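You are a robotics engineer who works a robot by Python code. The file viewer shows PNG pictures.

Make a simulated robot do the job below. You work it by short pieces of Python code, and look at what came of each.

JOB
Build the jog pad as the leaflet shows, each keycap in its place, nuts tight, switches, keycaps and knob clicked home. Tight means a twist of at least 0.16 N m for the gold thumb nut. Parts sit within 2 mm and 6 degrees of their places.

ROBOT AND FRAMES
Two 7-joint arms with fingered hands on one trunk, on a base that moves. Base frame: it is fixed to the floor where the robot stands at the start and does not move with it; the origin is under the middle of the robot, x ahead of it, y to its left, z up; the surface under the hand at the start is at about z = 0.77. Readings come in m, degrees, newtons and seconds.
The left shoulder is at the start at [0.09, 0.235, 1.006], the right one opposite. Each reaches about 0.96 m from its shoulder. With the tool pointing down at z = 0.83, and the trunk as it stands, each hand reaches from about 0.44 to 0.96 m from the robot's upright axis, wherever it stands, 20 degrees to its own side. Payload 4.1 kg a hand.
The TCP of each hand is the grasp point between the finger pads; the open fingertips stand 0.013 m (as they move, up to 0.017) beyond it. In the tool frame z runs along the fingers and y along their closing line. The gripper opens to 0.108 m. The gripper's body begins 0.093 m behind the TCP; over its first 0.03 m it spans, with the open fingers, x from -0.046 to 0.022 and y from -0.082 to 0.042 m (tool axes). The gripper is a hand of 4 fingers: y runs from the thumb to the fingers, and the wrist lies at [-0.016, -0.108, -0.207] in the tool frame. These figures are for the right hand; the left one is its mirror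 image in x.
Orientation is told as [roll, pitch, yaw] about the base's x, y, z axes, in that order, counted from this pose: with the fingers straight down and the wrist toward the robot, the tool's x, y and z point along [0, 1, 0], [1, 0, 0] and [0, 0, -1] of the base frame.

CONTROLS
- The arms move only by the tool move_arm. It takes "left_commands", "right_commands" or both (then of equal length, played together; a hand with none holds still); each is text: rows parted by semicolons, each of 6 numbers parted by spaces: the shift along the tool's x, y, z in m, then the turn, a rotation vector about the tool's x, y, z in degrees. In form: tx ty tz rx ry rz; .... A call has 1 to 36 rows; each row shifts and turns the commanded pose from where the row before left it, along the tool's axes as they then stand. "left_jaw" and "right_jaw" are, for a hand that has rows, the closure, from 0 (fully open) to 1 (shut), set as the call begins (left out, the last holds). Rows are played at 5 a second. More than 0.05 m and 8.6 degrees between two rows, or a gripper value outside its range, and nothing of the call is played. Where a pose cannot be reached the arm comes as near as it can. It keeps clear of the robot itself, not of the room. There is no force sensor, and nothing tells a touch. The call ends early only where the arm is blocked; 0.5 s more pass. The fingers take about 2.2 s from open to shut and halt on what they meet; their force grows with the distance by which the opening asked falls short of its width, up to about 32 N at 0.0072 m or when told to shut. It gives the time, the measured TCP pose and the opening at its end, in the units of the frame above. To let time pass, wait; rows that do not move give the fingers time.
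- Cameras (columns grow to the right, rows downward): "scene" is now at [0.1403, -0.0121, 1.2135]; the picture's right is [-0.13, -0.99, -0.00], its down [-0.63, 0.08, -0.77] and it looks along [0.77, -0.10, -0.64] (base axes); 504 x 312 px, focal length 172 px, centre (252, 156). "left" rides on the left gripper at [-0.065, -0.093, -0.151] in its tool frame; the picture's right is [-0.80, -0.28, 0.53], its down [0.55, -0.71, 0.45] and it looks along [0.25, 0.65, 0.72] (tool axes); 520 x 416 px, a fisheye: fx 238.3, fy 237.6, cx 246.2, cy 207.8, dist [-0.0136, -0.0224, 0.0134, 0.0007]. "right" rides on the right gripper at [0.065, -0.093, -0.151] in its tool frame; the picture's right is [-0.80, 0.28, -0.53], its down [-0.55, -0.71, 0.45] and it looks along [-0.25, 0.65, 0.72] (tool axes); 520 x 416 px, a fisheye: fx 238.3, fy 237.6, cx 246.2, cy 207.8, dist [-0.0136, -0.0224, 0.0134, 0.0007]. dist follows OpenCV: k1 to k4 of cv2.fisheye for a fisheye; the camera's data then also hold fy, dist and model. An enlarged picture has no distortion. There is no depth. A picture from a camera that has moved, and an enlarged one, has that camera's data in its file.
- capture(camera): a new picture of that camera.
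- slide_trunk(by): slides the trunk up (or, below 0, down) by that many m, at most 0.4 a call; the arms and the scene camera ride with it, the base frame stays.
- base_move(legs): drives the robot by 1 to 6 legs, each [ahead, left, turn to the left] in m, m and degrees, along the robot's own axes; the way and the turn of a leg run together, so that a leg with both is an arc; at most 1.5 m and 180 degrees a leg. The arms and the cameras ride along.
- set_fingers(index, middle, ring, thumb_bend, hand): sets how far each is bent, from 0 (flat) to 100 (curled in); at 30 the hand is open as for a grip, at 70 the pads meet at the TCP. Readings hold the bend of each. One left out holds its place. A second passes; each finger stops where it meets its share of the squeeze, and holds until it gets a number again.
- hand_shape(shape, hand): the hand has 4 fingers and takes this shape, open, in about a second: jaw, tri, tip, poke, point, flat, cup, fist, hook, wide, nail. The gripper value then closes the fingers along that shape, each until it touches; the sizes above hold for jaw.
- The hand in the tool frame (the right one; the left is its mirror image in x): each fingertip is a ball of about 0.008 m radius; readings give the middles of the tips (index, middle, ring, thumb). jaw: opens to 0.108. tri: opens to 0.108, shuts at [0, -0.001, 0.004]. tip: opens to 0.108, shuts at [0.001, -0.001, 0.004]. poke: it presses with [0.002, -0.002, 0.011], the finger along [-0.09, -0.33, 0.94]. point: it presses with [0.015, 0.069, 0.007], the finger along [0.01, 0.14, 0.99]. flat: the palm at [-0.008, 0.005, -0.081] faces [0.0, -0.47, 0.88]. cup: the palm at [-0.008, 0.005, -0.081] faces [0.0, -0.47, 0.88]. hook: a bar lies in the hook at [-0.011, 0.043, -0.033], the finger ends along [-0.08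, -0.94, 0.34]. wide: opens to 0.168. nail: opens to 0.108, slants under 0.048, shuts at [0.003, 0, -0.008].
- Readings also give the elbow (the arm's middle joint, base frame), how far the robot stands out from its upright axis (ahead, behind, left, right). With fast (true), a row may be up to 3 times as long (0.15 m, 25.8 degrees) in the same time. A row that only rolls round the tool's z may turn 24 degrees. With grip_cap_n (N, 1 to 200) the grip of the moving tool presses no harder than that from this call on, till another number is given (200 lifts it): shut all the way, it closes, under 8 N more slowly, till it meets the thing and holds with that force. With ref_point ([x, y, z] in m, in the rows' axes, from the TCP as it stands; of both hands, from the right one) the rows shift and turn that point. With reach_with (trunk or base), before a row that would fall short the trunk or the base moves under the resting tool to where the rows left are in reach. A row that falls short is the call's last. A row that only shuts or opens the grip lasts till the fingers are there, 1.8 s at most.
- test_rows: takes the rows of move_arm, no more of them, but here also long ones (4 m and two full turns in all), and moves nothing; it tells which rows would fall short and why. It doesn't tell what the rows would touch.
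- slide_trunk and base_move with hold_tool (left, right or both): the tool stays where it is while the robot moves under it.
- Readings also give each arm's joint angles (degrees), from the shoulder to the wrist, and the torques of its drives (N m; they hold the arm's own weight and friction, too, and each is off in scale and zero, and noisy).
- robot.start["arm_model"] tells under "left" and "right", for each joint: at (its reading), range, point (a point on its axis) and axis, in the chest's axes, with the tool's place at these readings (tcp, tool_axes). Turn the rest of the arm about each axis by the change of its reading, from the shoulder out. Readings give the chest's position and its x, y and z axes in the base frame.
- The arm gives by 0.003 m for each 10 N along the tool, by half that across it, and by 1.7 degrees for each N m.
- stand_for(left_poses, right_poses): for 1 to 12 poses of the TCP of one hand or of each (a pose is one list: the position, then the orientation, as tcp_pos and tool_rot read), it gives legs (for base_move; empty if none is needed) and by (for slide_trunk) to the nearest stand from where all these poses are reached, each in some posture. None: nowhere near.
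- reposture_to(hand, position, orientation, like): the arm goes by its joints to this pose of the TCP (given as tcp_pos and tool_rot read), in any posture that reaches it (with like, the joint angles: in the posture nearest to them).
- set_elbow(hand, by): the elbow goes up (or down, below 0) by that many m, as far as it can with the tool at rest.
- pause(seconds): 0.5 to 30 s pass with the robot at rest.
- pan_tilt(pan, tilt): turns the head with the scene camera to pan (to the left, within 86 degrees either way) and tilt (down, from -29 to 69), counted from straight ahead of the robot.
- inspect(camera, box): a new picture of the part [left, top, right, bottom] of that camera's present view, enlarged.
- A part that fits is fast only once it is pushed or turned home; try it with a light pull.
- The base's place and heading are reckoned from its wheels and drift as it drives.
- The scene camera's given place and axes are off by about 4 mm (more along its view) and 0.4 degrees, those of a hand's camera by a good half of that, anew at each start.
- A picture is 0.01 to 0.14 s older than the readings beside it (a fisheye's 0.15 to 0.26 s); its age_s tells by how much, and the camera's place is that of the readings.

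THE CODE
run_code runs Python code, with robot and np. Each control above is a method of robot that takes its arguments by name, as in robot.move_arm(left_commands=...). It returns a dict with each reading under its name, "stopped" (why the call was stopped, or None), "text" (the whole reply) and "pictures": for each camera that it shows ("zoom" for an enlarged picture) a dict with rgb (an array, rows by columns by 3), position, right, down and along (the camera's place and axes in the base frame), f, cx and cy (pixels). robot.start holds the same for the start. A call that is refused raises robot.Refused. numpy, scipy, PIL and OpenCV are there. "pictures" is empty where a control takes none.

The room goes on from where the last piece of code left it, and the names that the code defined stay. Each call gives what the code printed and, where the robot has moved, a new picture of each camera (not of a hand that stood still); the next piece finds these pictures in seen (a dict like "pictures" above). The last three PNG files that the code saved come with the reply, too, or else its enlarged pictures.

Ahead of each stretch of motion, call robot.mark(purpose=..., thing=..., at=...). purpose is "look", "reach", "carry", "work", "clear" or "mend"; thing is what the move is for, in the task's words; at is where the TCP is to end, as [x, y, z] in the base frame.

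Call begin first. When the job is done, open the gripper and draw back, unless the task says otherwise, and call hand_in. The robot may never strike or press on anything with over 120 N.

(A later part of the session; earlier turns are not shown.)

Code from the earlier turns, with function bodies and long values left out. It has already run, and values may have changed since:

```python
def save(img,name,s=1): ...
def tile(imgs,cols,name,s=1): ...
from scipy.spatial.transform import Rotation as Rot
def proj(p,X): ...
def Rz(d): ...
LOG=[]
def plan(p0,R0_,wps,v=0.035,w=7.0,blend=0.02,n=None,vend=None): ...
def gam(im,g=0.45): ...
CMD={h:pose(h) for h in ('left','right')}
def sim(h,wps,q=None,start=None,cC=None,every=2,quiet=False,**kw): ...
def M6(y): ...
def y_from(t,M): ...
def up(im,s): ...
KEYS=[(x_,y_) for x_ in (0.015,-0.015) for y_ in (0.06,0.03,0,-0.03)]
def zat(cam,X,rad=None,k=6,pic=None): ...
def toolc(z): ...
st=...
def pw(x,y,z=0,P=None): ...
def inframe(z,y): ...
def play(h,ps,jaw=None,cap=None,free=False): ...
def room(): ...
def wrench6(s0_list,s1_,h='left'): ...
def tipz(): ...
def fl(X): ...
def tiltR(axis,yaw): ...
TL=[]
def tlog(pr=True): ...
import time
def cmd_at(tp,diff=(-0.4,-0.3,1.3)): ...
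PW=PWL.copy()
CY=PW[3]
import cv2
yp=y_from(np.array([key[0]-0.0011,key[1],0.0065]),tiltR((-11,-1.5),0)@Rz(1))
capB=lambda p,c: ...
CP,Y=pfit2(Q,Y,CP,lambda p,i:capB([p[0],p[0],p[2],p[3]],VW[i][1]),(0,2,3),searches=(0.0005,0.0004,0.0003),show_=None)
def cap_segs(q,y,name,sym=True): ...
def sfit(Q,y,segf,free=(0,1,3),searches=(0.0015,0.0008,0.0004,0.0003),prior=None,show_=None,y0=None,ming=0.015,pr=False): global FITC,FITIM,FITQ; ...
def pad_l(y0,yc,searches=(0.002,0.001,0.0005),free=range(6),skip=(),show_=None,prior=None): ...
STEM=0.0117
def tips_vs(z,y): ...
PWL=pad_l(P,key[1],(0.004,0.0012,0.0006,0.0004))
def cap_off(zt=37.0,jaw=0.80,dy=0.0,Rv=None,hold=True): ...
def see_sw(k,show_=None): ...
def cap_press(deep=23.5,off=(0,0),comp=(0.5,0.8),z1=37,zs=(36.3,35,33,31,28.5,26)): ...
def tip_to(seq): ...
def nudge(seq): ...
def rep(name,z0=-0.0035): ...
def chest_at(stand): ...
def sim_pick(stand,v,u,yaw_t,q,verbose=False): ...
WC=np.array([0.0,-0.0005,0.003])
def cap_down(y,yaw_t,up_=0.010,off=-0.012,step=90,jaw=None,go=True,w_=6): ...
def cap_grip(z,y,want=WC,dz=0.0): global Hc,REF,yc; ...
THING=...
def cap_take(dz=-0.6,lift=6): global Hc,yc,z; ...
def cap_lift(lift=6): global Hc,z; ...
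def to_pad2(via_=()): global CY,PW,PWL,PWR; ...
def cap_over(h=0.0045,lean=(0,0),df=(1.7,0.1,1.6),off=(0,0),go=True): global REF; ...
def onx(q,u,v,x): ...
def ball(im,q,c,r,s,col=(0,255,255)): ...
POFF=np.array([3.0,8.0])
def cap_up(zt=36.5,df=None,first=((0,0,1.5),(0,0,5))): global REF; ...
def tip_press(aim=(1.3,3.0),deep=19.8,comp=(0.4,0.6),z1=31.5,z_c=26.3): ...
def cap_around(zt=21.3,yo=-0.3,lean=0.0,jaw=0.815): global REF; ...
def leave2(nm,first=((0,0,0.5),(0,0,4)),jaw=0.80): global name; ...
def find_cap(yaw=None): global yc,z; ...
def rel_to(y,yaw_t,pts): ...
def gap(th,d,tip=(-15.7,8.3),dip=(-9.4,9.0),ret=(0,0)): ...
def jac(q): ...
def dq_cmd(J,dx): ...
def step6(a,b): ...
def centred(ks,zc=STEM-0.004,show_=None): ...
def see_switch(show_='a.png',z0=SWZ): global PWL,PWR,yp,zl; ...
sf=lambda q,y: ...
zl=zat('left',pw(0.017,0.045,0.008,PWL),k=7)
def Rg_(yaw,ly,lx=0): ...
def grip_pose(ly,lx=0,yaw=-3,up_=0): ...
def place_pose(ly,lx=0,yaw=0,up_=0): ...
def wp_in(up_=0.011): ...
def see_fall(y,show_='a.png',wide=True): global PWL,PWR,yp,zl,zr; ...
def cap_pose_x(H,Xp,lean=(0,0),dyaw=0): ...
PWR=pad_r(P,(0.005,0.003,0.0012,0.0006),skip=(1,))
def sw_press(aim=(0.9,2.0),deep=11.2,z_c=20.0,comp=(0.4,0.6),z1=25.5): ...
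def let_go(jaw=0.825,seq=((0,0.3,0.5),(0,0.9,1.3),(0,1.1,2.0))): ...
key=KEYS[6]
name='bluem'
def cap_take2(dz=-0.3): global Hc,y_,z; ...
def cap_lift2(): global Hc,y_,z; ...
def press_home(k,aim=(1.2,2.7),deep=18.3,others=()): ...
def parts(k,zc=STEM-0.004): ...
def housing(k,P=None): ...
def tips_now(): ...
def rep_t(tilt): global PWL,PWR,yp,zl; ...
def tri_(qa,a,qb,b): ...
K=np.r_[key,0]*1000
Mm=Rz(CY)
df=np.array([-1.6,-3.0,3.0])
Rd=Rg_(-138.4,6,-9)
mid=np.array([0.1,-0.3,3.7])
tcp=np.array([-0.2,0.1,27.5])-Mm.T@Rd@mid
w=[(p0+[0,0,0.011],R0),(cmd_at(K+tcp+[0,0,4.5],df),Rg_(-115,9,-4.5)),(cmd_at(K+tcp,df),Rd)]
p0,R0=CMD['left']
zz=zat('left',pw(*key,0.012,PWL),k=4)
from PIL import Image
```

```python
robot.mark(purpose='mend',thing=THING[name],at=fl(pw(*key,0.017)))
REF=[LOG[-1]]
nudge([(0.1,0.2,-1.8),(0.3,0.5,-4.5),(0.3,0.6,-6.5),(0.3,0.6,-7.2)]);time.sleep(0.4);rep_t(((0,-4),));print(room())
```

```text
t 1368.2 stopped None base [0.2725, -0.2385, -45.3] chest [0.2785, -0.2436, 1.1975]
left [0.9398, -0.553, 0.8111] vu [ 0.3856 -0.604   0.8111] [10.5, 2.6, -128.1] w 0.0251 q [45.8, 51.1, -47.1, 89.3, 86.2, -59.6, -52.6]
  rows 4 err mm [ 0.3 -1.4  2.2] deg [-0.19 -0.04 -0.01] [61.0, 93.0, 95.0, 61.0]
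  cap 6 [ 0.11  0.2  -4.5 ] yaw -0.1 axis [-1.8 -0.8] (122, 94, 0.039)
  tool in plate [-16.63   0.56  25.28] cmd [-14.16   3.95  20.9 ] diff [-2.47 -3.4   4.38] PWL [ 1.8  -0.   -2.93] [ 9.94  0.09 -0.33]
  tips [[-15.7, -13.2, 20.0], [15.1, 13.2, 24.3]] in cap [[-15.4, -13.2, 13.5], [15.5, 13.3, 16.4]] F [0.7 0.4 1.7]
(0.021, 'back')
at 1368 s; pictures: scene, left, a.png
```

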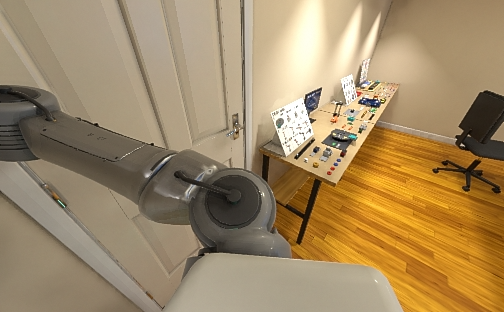

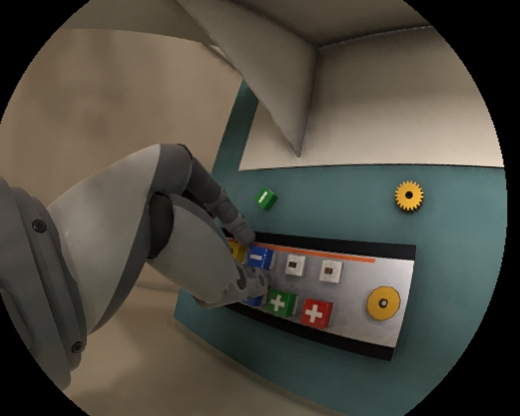

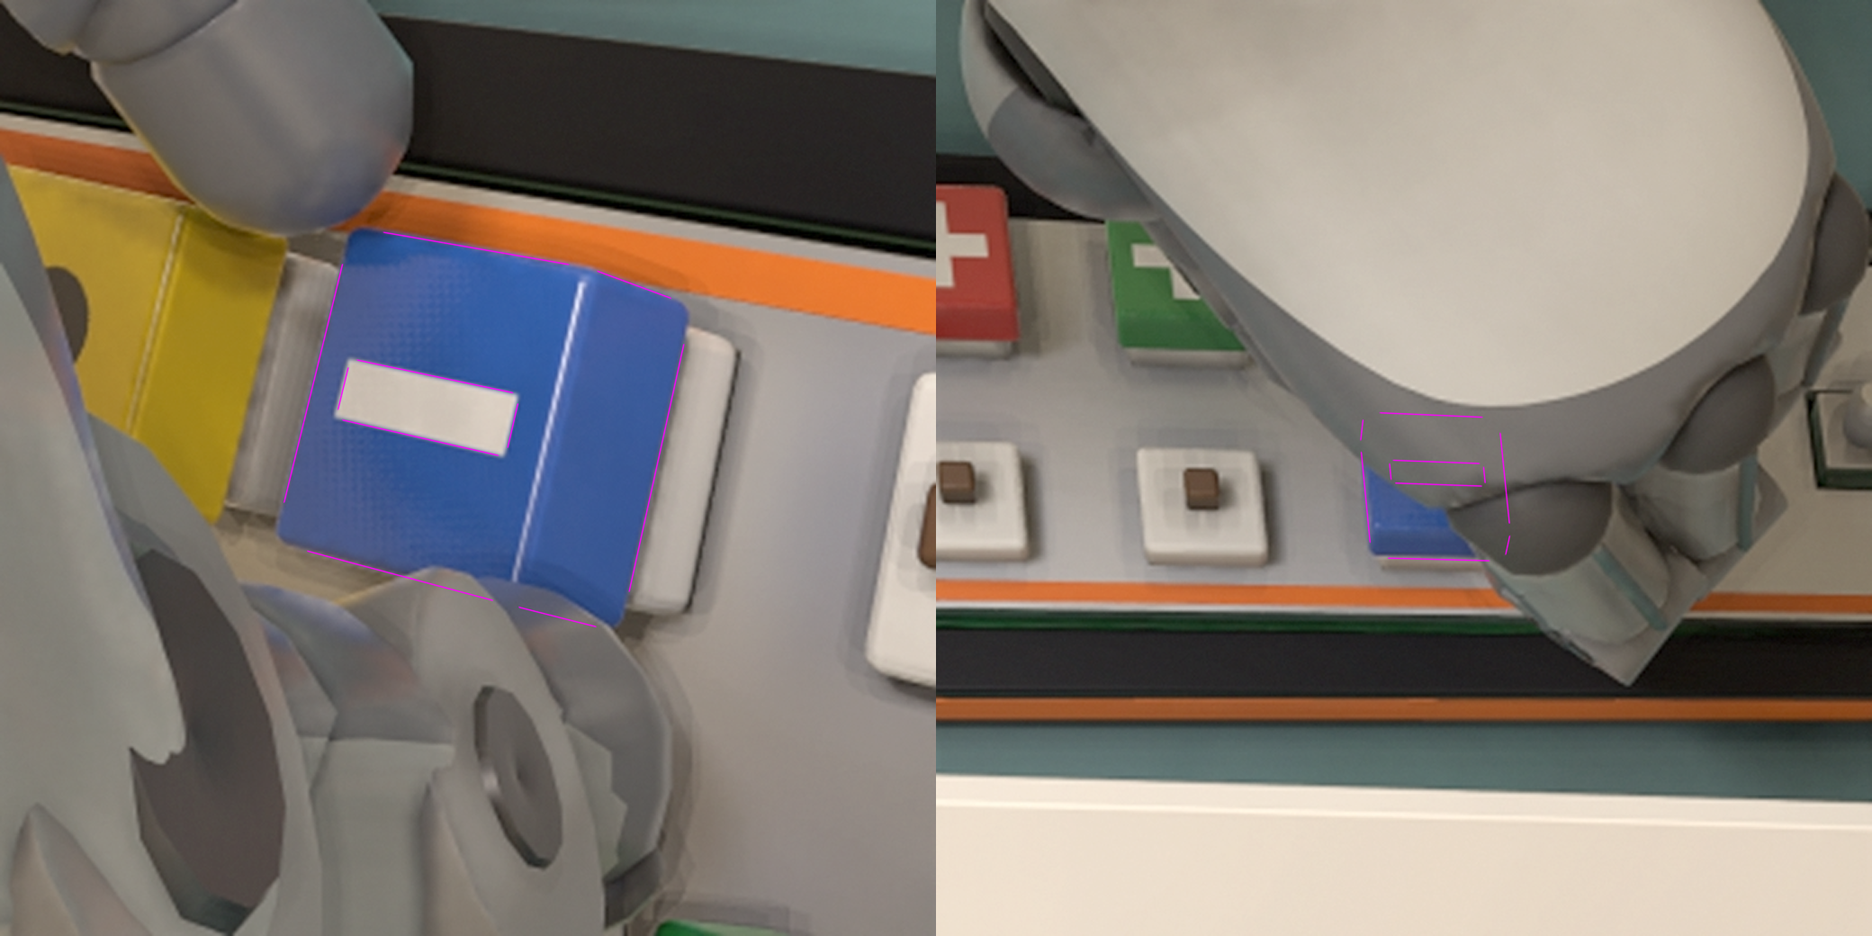

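```python
Mm=Rz(CY)
for d in ((0,0,0),(1,2,2.5),(0.5,1,1.2),(-0.5,-1,-1)):
    P=PWL.copy();P[:3]+=Mm@np.array(d)/1000;P[4:]=0
    P=pad_l(P,0.0,(0.002,0.0012,0.0006,0.0004),skip=(6,),show_='a.png');pt,Rt_=toolc(zl)
    print(np.round(Mm.T@(P[:3]-PW[:3])*1000,2),np.round(P[3:],2),FITQ,np.round(M6(P).T@(pt-P[:3])*1000,2))
```

```text
[ 1.82 -0.01 -2.98] [ 9.94  0.09 -0.31] (764, 607, 0.052) [-16.65   0.57  25.33]
[ 1.81 -0.02 -2.93] [ 9.93  0.09 -0.33] (775, 618, 0.056) [-16.64   0.57  25.28]
[ 1.8  -0.   -2.96] [ 9.93  0.09 -0.32] (769, 613, 0.052) [-16.63   0.56  25.3 ]
[ 1.8  -0.02 -3.09] [ 9.93  0.1  -0.21] (755, 606, 0.051) [-16.64   0.62  25.43]
at 1368 s; pictures: a.png
```

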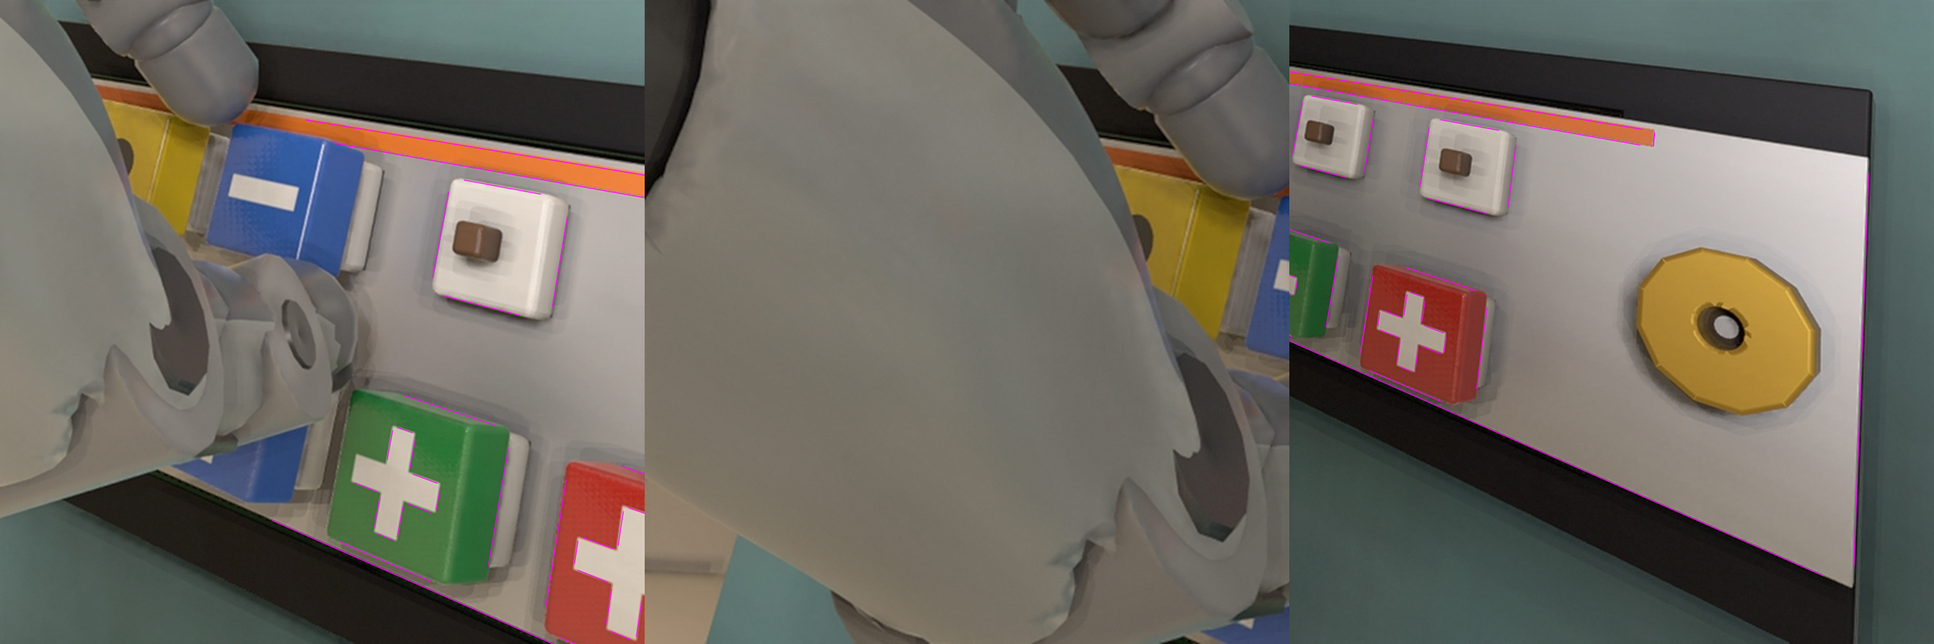

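```python
def tipview(k=7,fn='a.png',zc=0.015,cam='left'):
    z_=zat(cam,pw(*key,zc,PWL if cam=='left' else PWR),k=k);q=inframe(z_,PWL if cam=='left' else PWR);im=up(gam(z_['rgb'],0.6),2)
    for t in tipz()/1000:
        c=proj(q,t[None])[0];d=np.linalg.norm(t-q['position']);r=q['f']*0.008/d
        cv2.circle(im,tuple(int(v) for v in c*2),int(r*2),(255,0,255),1);cv2.circle(im,tuple(int(v) for v in c*2),3,(255,0,255),-1)
    return im
tile([tipview(7),tipview(9,cam='right')],2,'a.png',0.9)
```

```text
at 1368 s; pictures: a.png
```

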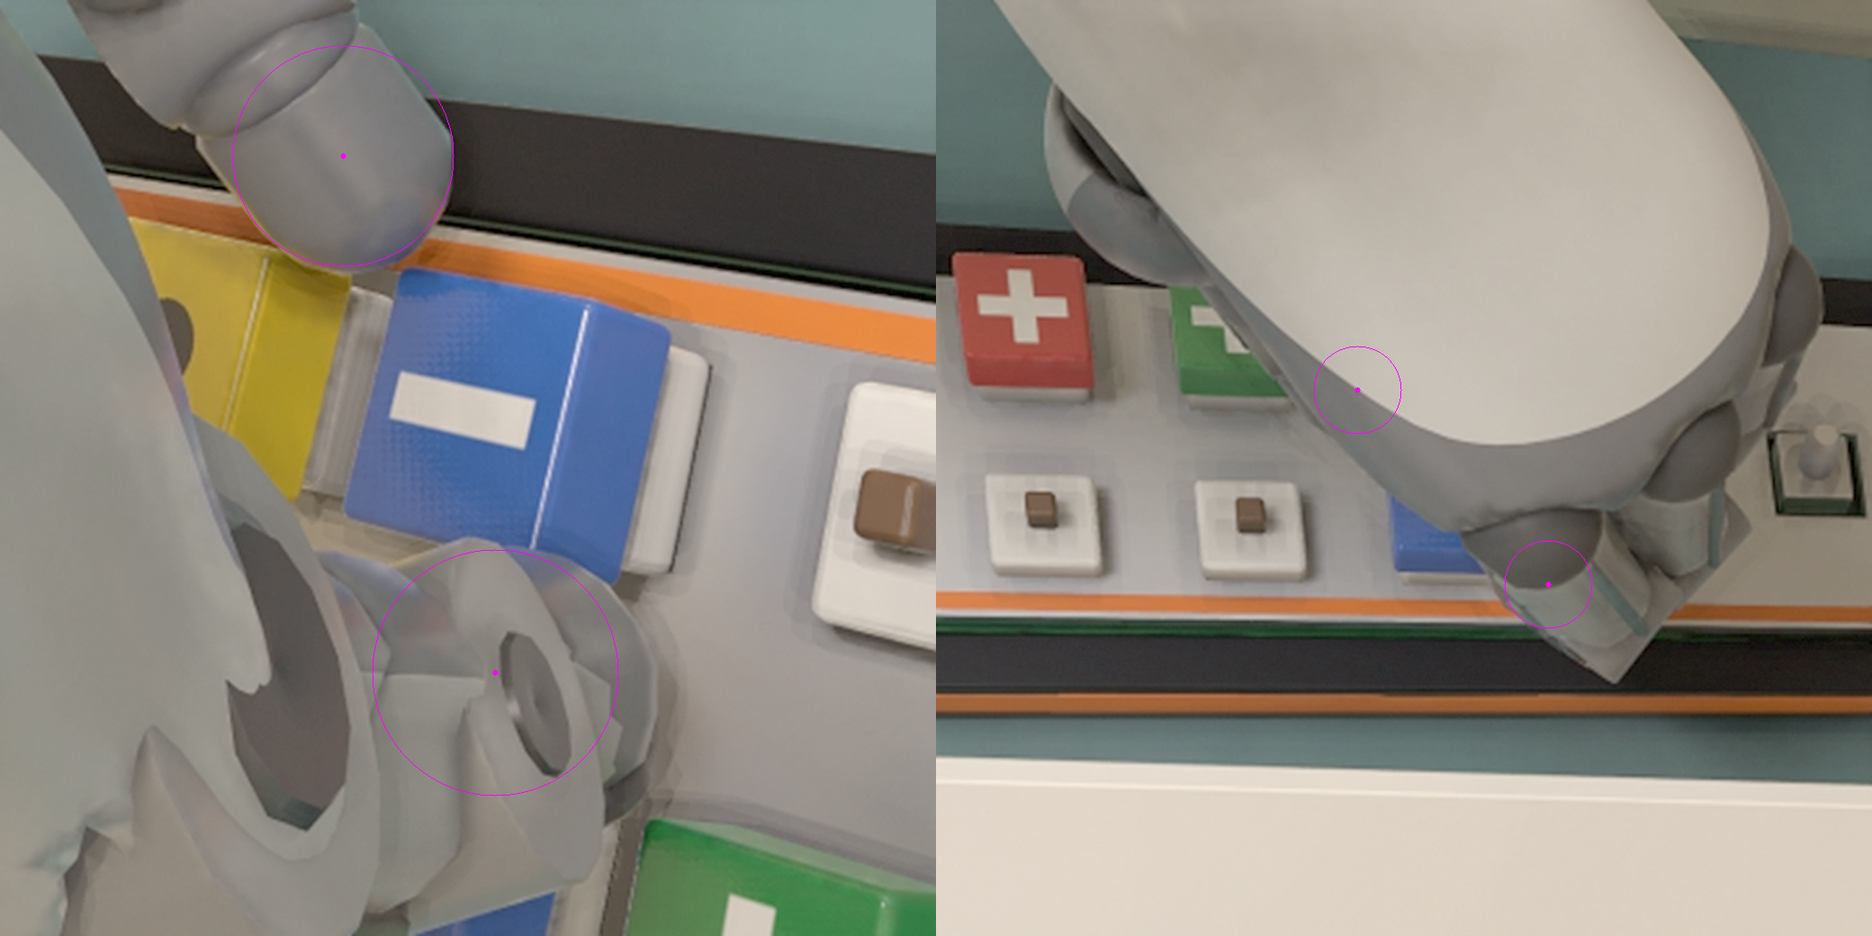

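```python
for r in LOG[-4:]:
    print(r['time'] if 'time' in r else None, r['left_tcp_pos'], r['left_tool_rot'], r['left_bend'], np.round(np.array(r['left_fingertips'])[[0,3]]*1000,1).tolist(), r['left_opening'] if 'left_opening' in r else '', r.get('left_joint torques'))
print(list(LOG[-1].keys()))
for t in TL[-6:]:
    c=Rz(CY).T@(t['cmd']-PW[:3]);print(np.round(t['tp']*1000,2),np.round(c*1000,2),np.round(t['yp'][:3]*1000,2),np.round(t['yp'][3:],2),np.round(Rot.from_matrix(t['Rp']@(Rz(CY).T@t['Rc']).T).as_rotvec(degrees=True),2))
```

```text
None [0.9416, -0.5522, 0.8086] [0.1, -13.1, -79.8] [63.0, 93.0, 95.0, 63.0] [[0.0, 15.8, 4.2], [-0.7, -17.2, 2.7]]  [18.06, 9.31, 7.28, 5.82, -0.87, 1.06, 0.2]
None [0.9408, -0.5517, 0.8183] [0.2, -13.0, -79.8] [64.0, 93.0, 95.0, 63.0] [[-1.1, 16.3, 3.8], [-0.7, -17.2, 2.7]]  [19.7, 9.9, 7.43, 5.91, -0.77, 1.16, 0.14]
None [0.9389, -0.5535, 0.8185] [10.6, 2.6, -128.2] [61.0, 93.0, 95.0, 61.0] [[-0.1, 19.3, 3.8], [1.4, -20.8, 2.4]]  [23.43, 10.57, 8.29, 4.64, -0.29, 0.68, 0.2]
None [0.9398, -0.553, 0.8111] [10.5, 2.6, -128.1] [61.0, 93.0, 95.0, 61.0] [[0.0, 19.9, 4.3], [1.4, -20.8, 2.4]]  [22.66, 10.0, 8.14, 4.39, -0.42, 0.79, 0.23]
['stopped', 'text', 'clock', 'left_tcp_pos', 'left_tool_rot', 'left_width', 'left_shape', 'left_bend', 'left_fingertips', 'left_joint angles', 'left_joint torques', 'left_elbow', 'right_tcp_pos', 'right_tool_rot', 'right_width', 'right_shape', 'right_bend', 'right_fingertips', 'right_joint angles', 'right_joint torques', 'right_elbow', "left joints allow a turn about the tool's z of", 'trunk travel left (down, up)', 'robot x, y, heading', 'stands out', 'chest position', 'chest axes', 'head pan, tilt']
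[-14.9    1.29  27.47] [-12.9    4.75  23.57] [-15.29   0.42   8.03] [-2.93  0.13 -3.72] [ 0.06 -0.03  0.29]
[-14.92   1.31  27.48] [-12.9    4.75  23.57] [-15.29   0.42   8.03] [-2.86  0.16 -3.78] [ 0.06 -0.03  0.29]
[-14.49   1.71  22.84] [-12.9    4.85  18.97] [-15.17   0.09   7.55] [-3.36 -0.29 -0.84] [0.1  0.01 0.31]
[-17.     0.12  30.6 ] [-14.46   3.35  28.1 ] [-15.2    0.13   7.44] [-2.56 -0.15 -0.08] [-0.27  0.02  1.04]
[-16.99   0.07  30.55] [-14.46   3.35  28.1 ] [-15.2    0.04   7.28] [-2.54 -0.15  0.15] [-0.21  0.05  1.03]
[-16.63   0.56  25.28] [-14.16   3.95  20.9 ] [-14.89   0.2    7.2 ] [-0.09 -1.81  0.78] [ 0.14 -0.22  0.09]
at 1368 s; pictures: none, as the robot has not moved
```

```python
nudge([(0,0.4,-1.5),(-0.1,0.8,-3.5),(-0.1,0.9,-5.2),(-0.1,0.9,-5.8)]);time.sleep(0.4);rep_t(((0,-4),));print(room());print(np.round(np.array(st['left_fingertips'])[[0,3]]*1000,1).tolist())
```

```text
t 1369.4 stopped None base [0.2725, -0.2385, -45.3] chest [0.2782, -0.2437, 1.1975]
left [0.939, -0.5528, 0.8046] vu [ 0.3849 -0.6037  0.8046] [10.6, 2.7, -128.1] w 0.027 q [45.4, 50.9, -47.3, 89.0, 85.9, -59.3, -52.8]
  rows 4 err mm [-0.2 -2.1  1.5] deg [-0.17 -0.18 -0.01] [60.0, 93.0, 95.0, 60.0]
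  cap 6 [-0.36 -0.08 -4.1 ] yaw -0.1 axis [ 0.7 -0.4] (104, 95, 0.024)
  tool in plate [-17.09   1.41  18.45] cmd [-14.26   4.85  15.1 ] diff [-2.83 -3.45  3.34] PWL [ 1.84  2.43 -1.73] [ 9.95 -0.07 -0.19]
  tips [[-16.2, -12.3, 13.2], [13.9, 13.4, 16.6]] in cap [[-15.9, -12.2, 5.5], [14.1, 13.6, 9.1]] F [-0.1 -0.7  2.6]
(0.022, 'back')
[[0.0, 19.9, 4.3], [1.3, -19.8, 3.1]]
at 1369 s; pictures: scene, left, a.png
```

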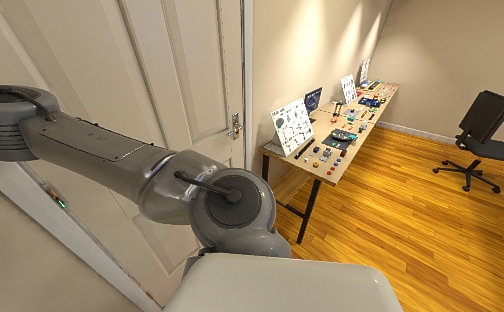

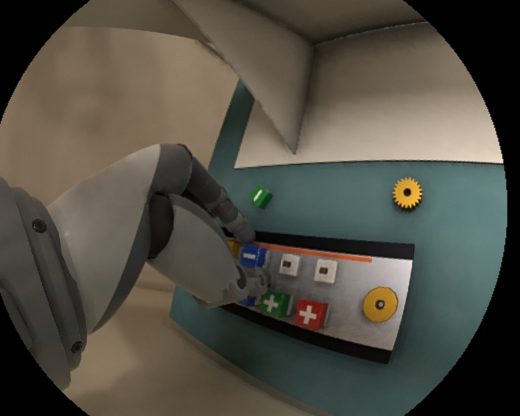

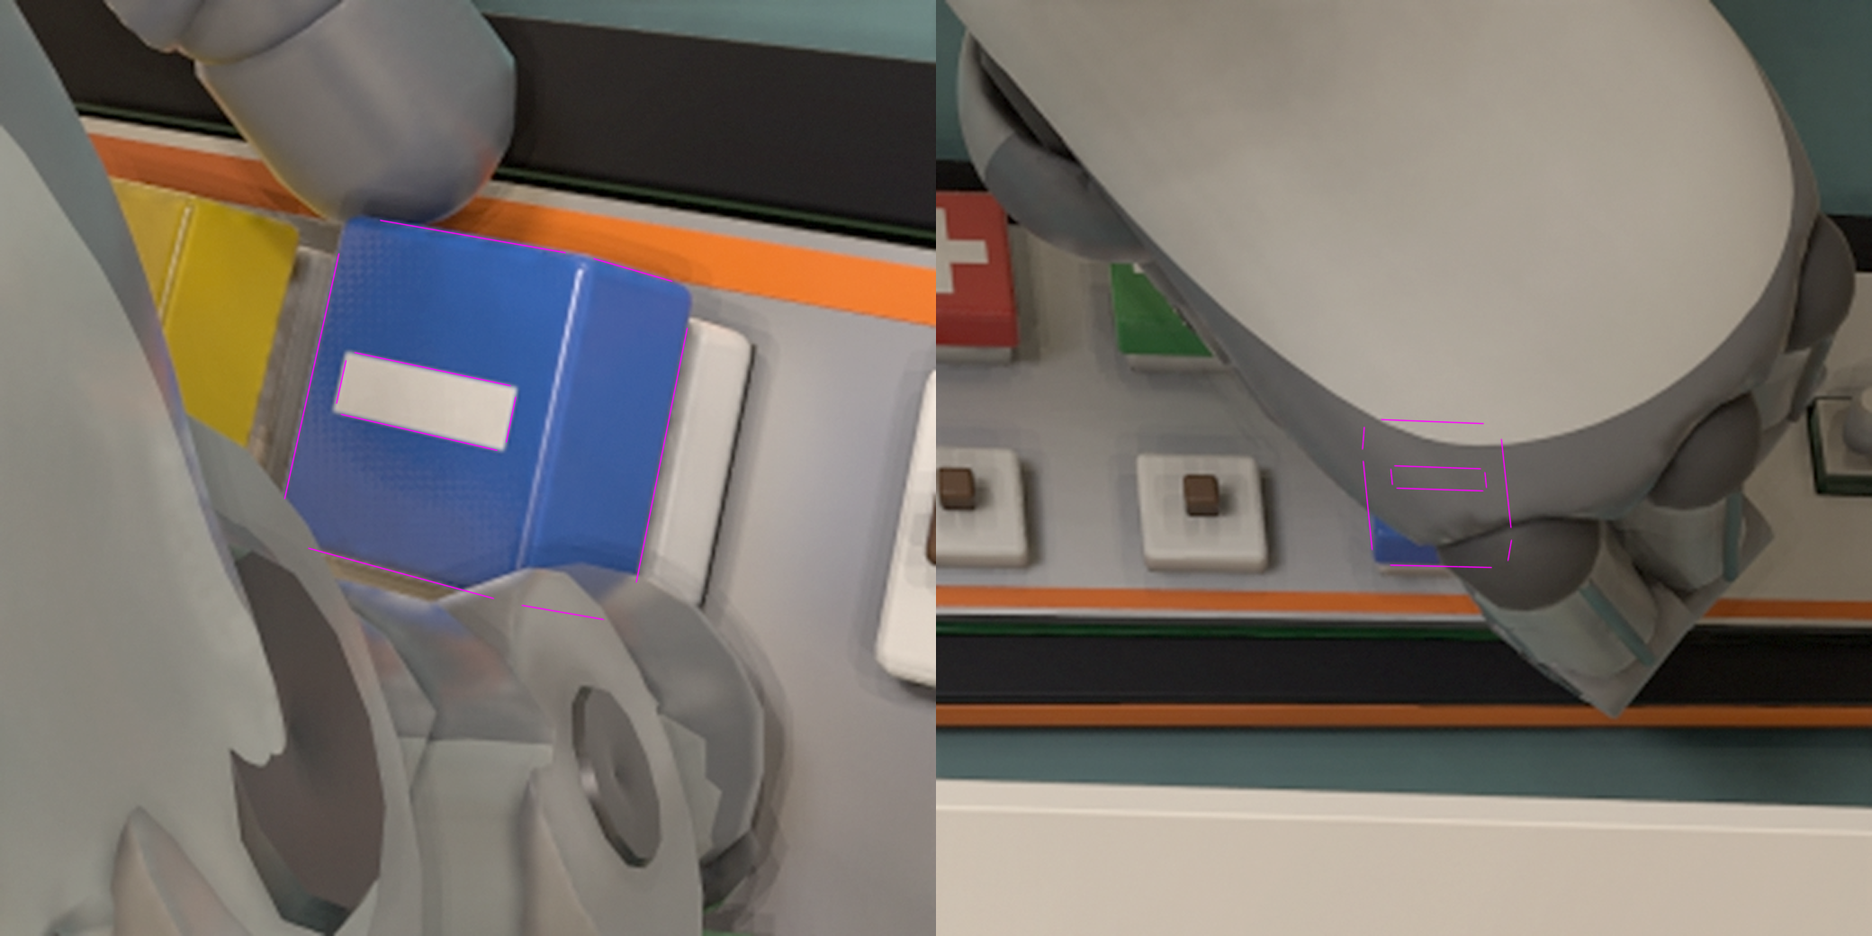

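```python
p0,R0=CMD['left'];play('left',[(p0,R0)]*4,jaw=1.0,cap=4);time.sleep(0.4);rep_t(((0,-4),));print(np.round(np.array(st['left_fingertips'])[[0,3]]*1000,1).tolist())
```

```text
t 1370.7 stopped None base [0.2725, -0.2385, -45.3] chest [0.2784, -0.2434, 1.1975]
left [0.9404, -0.5521, 0.8044] vu [ 0.3863 -0.6032  0.8044] [10.7, 2.7, -128.2] w 0.0215 q [45.4, 50.9, -47.2, 89.0, 86.0, -59.3, -53.0]
  rows 4 err mm [ 1.2 -1.4  1.3] deg [-0.23 -0.26 -0.12] [62.0, 97.0, 99.0, 62.0]
  cap 6 [ 0.08  0.05 -4.2 ] yaw 6.0 axis [ 1.9 -2.6] (90, 85, 0.022)
  tool in plate [-16.45   2.22  17.83] cmd [-14.26   4.85  15.1 ] diff [-2.19 -2.64  2.73] PWL [ 4.85  1.21 -0.45] [ 9.96  0.06 -0.21]
  tips [[-15.2, -9.6, 12.7], [13.2, 13.3, 15.2]] in cap [[-16.3, -7.8, 5.1], [14.2, 12.2, 7.5]] F [0.7 0.8 1.9]
[[-1.2, 18.4, 4.1], [0.9, -18.1, 3.8]]
at 1371 s; pictures: scene, left, a.png
```

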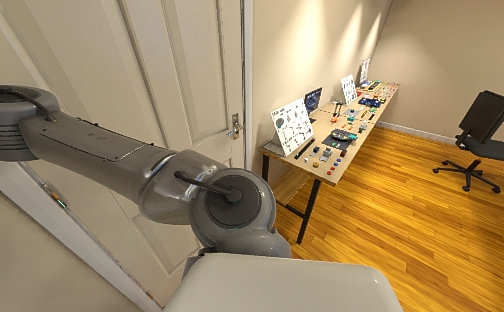

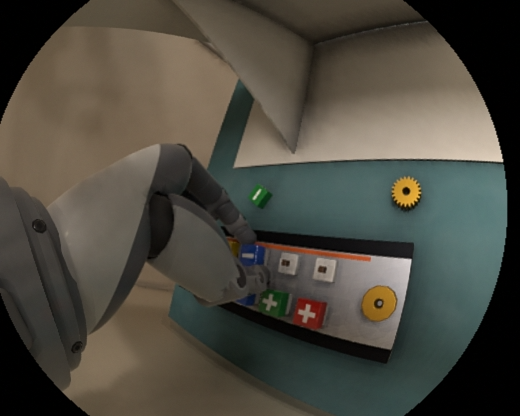

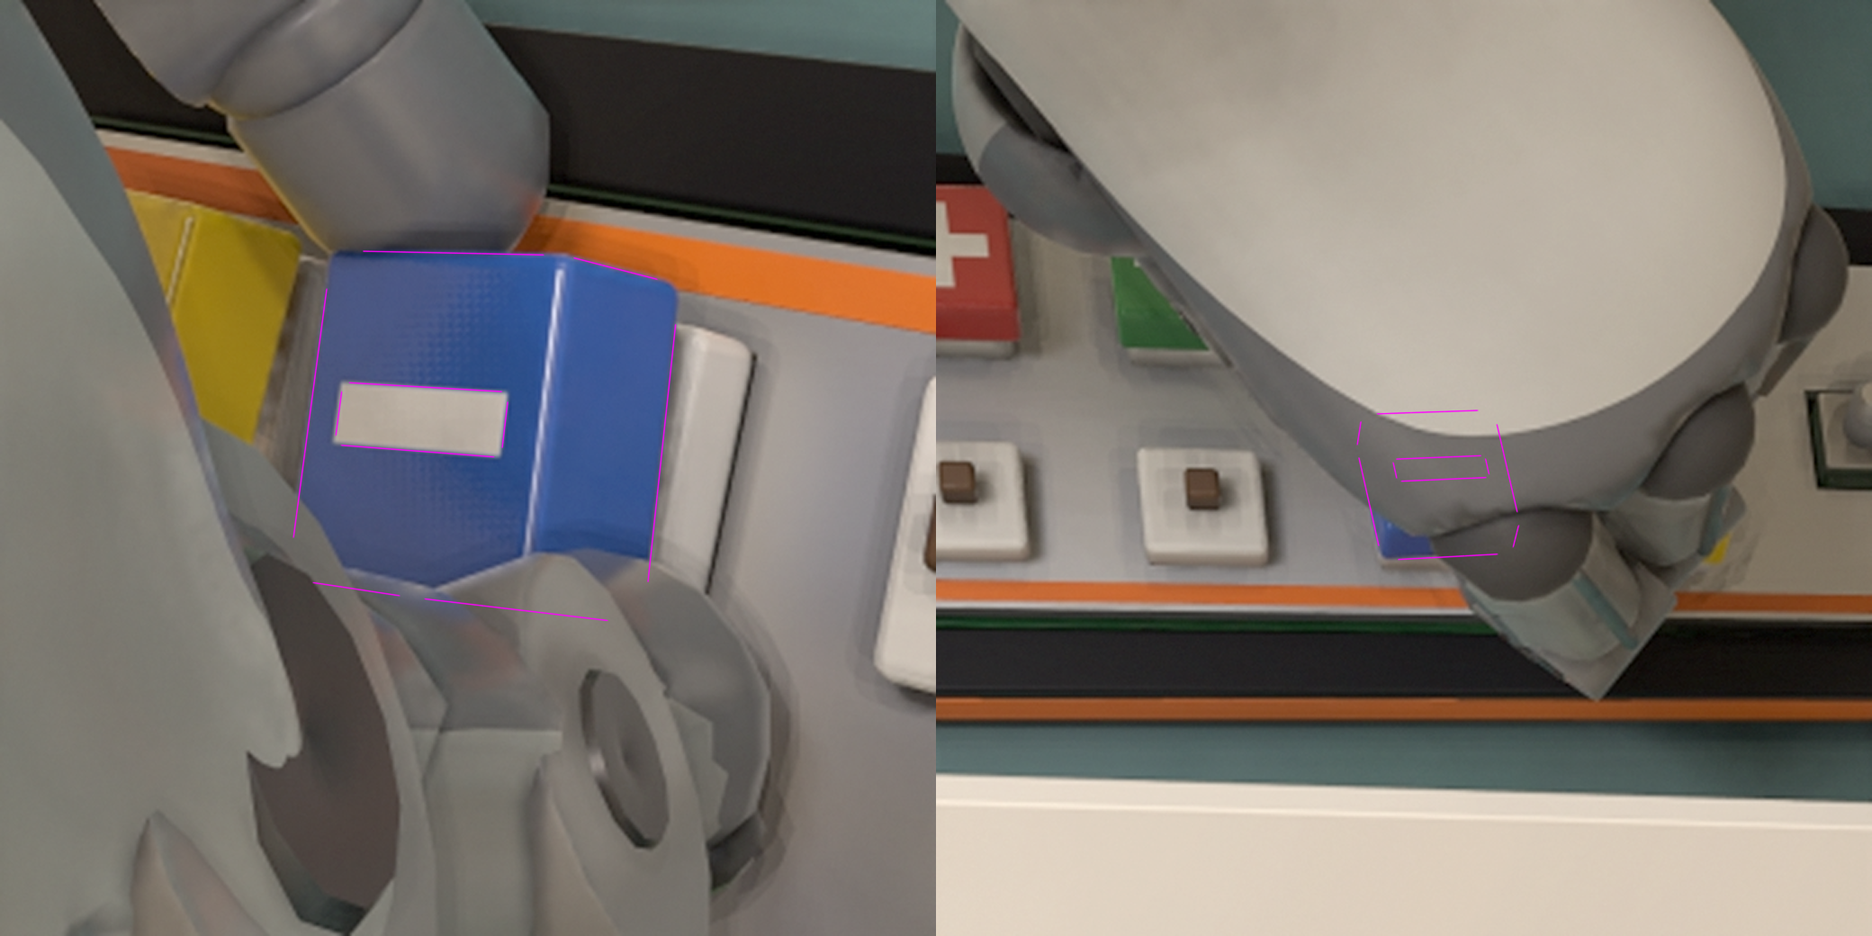

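```python
def lift_turn(seq):
    t=TL[-1];Mm=Rz(CY);p0,R0=CMD['left'];Xc=p0+Mm@(t['yp'][:3]-t['tp'])
    return play('left',[(Xc+Rz(a)@(p0-Xc)+Mm@np.array(d,float)/1000,Rz(a)@R0) for d,a in seq])
lift_turn([((0,0,0.5),-1.5),((0,0,1.3),-3.2),((0,0,2.1),-4.5),((0,0,2.5),-5)]);time.sleep(0.4);rep_t(((0,-4),(0,-2.5)));print(np.round(np.array(st['left_fingertips'])[[0,3]]*1000,1).tolist(),room())
```

```text
t 1372.0 stopped None base [0.2725, -0.2385, -45.3] chest [0.2783, -0.2434, 1.1975]
left [0.9391, -0.5518, 0.8083] vu [ 0.3851 -0.6027  0.8083] [10.3, 2.9, -132.8] w 0.0195 q [46.6, 50.4, -47.0, 87.0, 89.3, -62.1, -59.1]
  rows 4 err mm [-0.3 -1.2  2.7] deg [ 0.16 -0.08  0.3 ] [63.0, 98.0, 100.0, 63.0]
  cap 6 [-0.06 -0.11 -2.73] yaw 6.7 axis [-0.2 -4.4] (82, 74, 0.019)
  tool in plate [-16.96   2.58  20.24] cmd [-14.07   4.98  17.6 ] diff [-2.9  -2.4   2.64] PWL [ 2.1  -0.34 -0.08] [10.05  0.25 -0.15]
  tips [[-14.5, -7.5, 15.4], [13.5, 12.4, 17.7]] in cap [[-15.1, -5.1, 7.0], [15.0, 11.5, 7.7]] F [1.3 0.8 1. ]
[[-0.3, 16.3, 3.9], [0.9, -18.1, 3.8]] (0.014, 'back')
at 1372 s; pictures: scene, left, a.png
```

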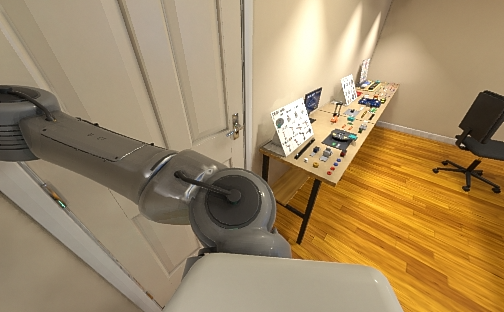

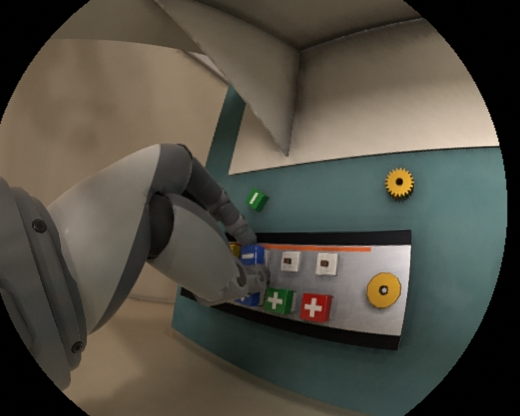

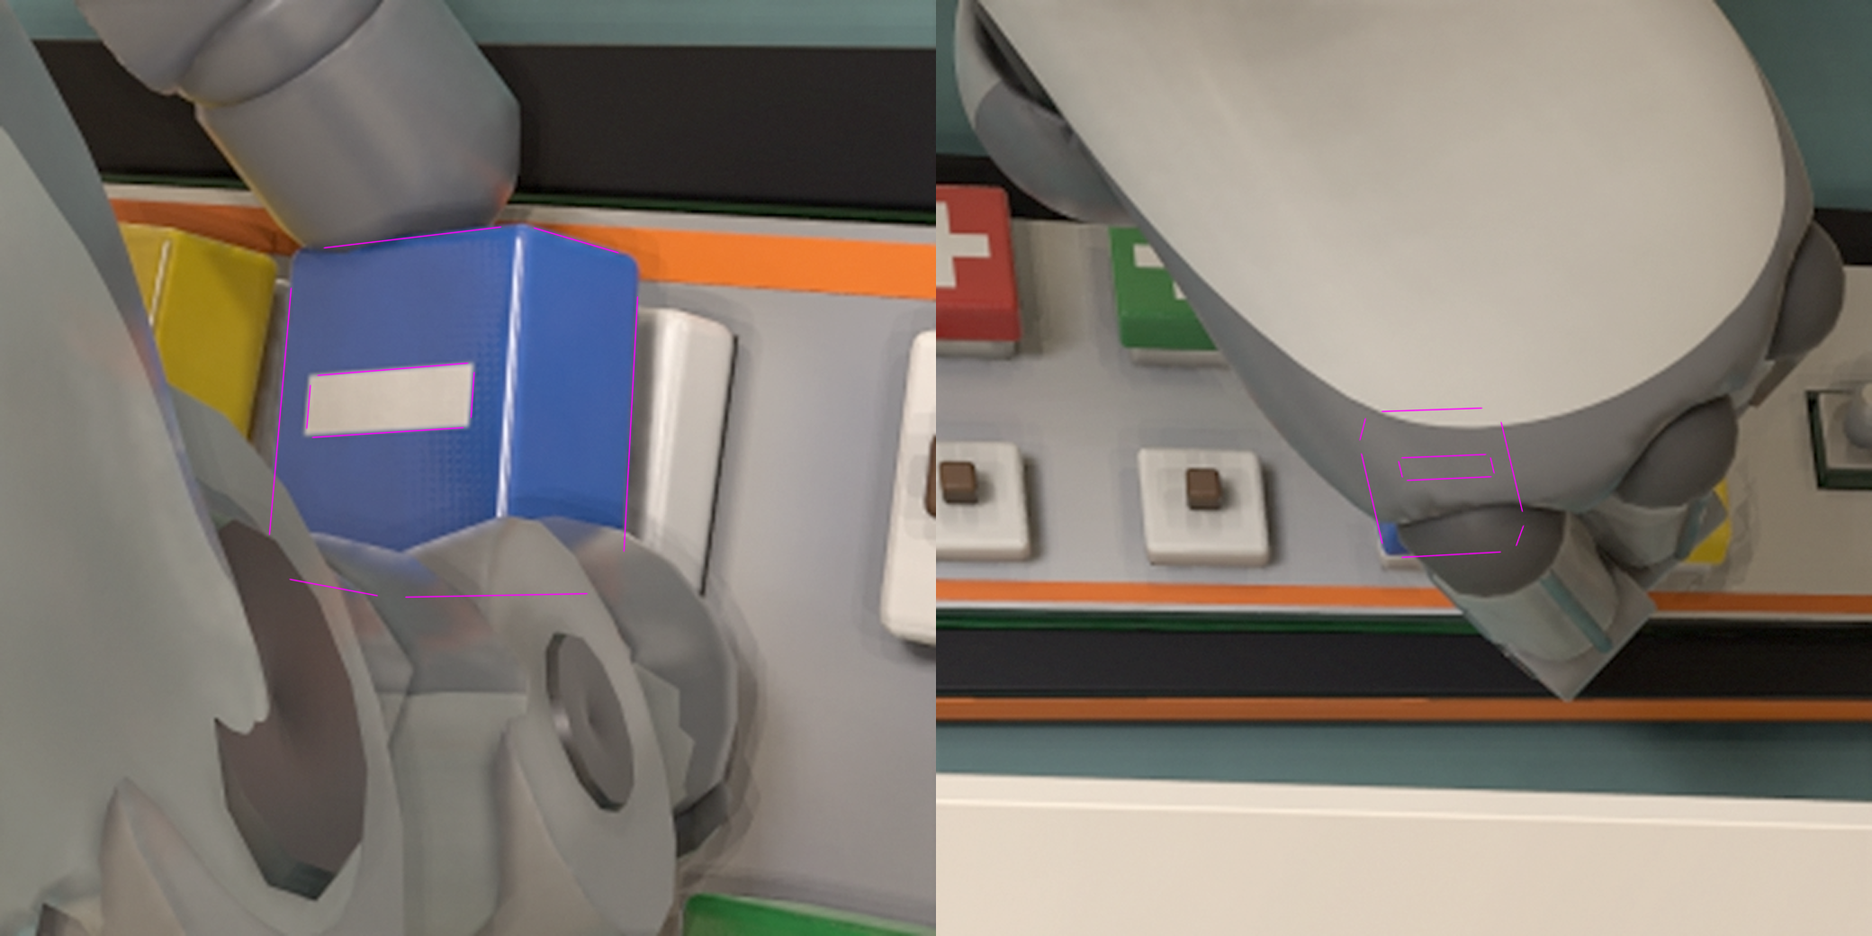

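```python
t=TL[-1];Mm=Rz(CY);p0,R0=CMD['left'];Xc=p0+Mm@(t['yp'][:3]-t['tp'])
for a in (-2,-4,-6,-10):
    print(a);sim('left',[(Xc+Rz(a)@(p0-Xc)+[0,0,0.0012],Rz(a)@R0)],v=0.035,w=3,quiet=True)
```

```text
-2
rows 1 worst (0.011, 'back', 1, 0) end [ 47  50 -47  85  91 -64 -62] 
-4
rows 2 worst (0.009, 'back', 1, 1) end [ 48  49 -47  84  92 -65 -65] 
-6
rows 5 worst (0.005, 'back', 1, 4) end [ 48  49 -47  83  93 -66 -67] 
-10
rows 6 worst (-0.0, 'back', 1, 5) end [ 49  48 -47  81  95 -68 -72]
at 1372 s; pictures: none, as the robot has not moved
```

```python
lift_turn([((0,0,0.3),-1.3),((0,0,0.8),-2.5),((0,0,1.2),-3)]);time.sleep(0.4);rep_t(((0,-1.5),(-4,-2.5),(-4,-1.5)));print(np.round(np.array(st['left_fingertips'])[[0,3]]*1000,1).tolist(),room())
```

```text
t 1373.1 stopped None base [0.2725, -0.2385, -45.3] chest [0.2782, -0.2432, 1.1975]
left [0.9402, -0.5502, 0.8086] vu [ 0.3864 -0.6013  0.8086] [10.2, 2.7, -136.0] w 0.0196 q [47.2, 49.9, -46.7, 85.4, 91.4, -64.0, -63.1]
  rows 3 err mm [0.7 0.3 1.8] deg [0.09 0.12 0.11] [63.0, 98.0, 99.0, 63.0]
  cap 6 [-0.63 -1.51 -4.13] yaw 4.2 axis [ 0.4 -3.2] (97, 79, 0.049)
  tool in plate [-16.73   3.11  20.91] cmd [-13.92   5.07  18.8 ] diff [-2.81 -1.96  2.1 ] PWL [ 3.15  0.23 -0.49] [10.02  0.2  -0.28]
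  tips [[-14.8, -6.2, 16.1], [12.7, 12.5, 19.1]] in cap [[-14.5, -3.1, 8.7], [14.3, 13.6, 10.8]] F [4.2 1.3 0.6]
[[-0.3, 16.3, 3.9], [-0.1, -17.1, 2.8]] (0.01, 'back')
at 1373 s; pictures: scene, left, a.png
```

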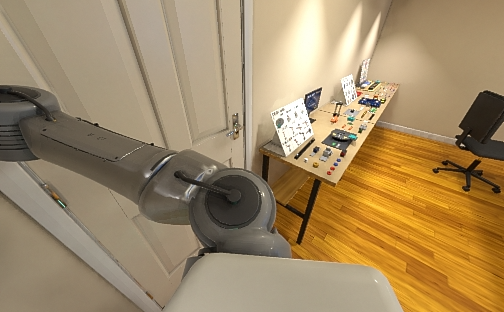

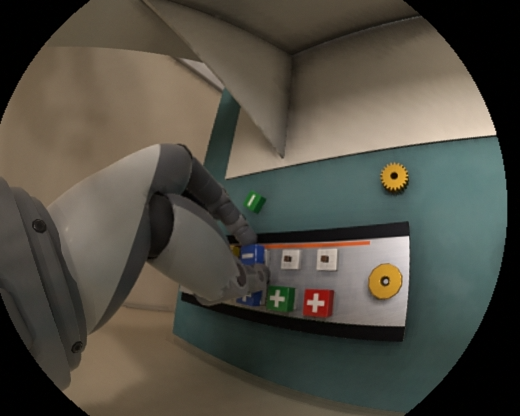

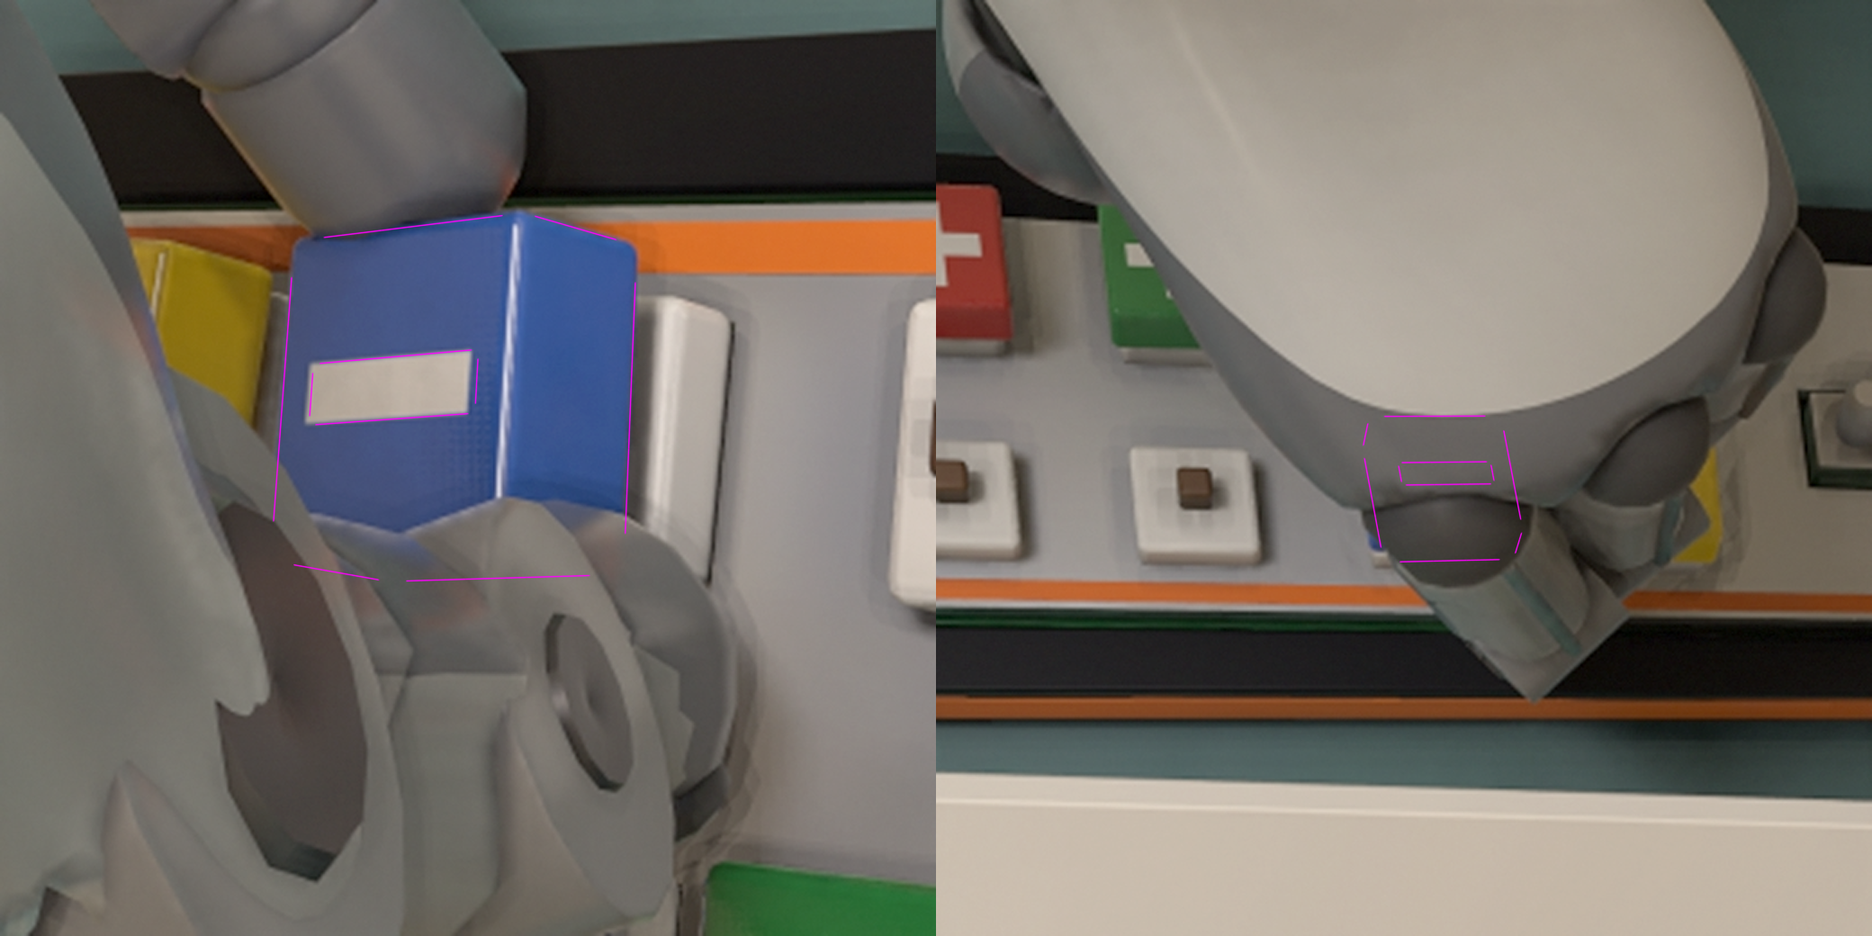

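```python
def rep_l(starts=((0,-4),(0,-2.5),(-3,-1.5),(0,-1.0)),yaw=(0,4)):
    global PWL,zl,yp
    k=KEYS.index(key);P=PWL.copy();P[4:]=0;PWL=pad_l(P,key[1],(0.004,0.0012,0.0006,0.0004),skip=(k,))
    zl=zat('left',pw(*key,0.012,PWL),k=9);Q=[inframe(zl,PWL)];sf=lambda q,y:cap_segs(q,y,name);best=None
    for tl,dz in starts:
      for yw in yaw:
        y=y_from(np.array([*key,STEM+dz/1000]),tiltR((0,tl),0)@Rz(yw));y=sfit(Q,y,sf,free=range(6),prior=[.0005,.0005,.003,8,8,8],searches=(0.0012,0.0008,0.0005,0.0003))
        sc=FITQ[1]-200*FITQ[2]
        if best is None or sc>best[0]: best=(sc,y)
    y=sfit(Q,best[1],sf,free=range(6),prior=[.001,.001,.002,5,6,6],searches=(0.0003,),show_='a.png');yp=y
    print('  cap',k,np.round((y[:3]-[*key,STEM])*1000,2),'yaw %.1f'%y[3],'axis',np.round(np.degrees(M6(y)[:2,2]),1),FITQ);tlog();t=tipz()
    print('  tips',np.round(tips_now(),1).tolist(),'in cap',np.round((t-y[:3]*1000)@M6(y),1).tolist(),'F',np.round(wrench6(REF,st)[0][:3],1))
rep_l()
```

```text
cap 6 [-0.31  0.13 -2.29] yaw 3.9 axis [-0.2 -5.4] (75, 69, 0.016)
  tool in plate [-16.8    3.12  20.95] cmd [-13.92   5.07  18.8 ] diff [-2.87 -1.96  2.15] PWL [ 3.18  0.24 -0.57] [10.02  0.28 -0.24]
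  tips [[-14.9, -6.2, 16.2], [12.7, 12.5, 19.1]] in cap [[-14.9, -4.7, 7.4], [13.9, 12.3, 8.4]] F [4.2 1.3 0.6]
at 1373 s; pictures: a.png
```

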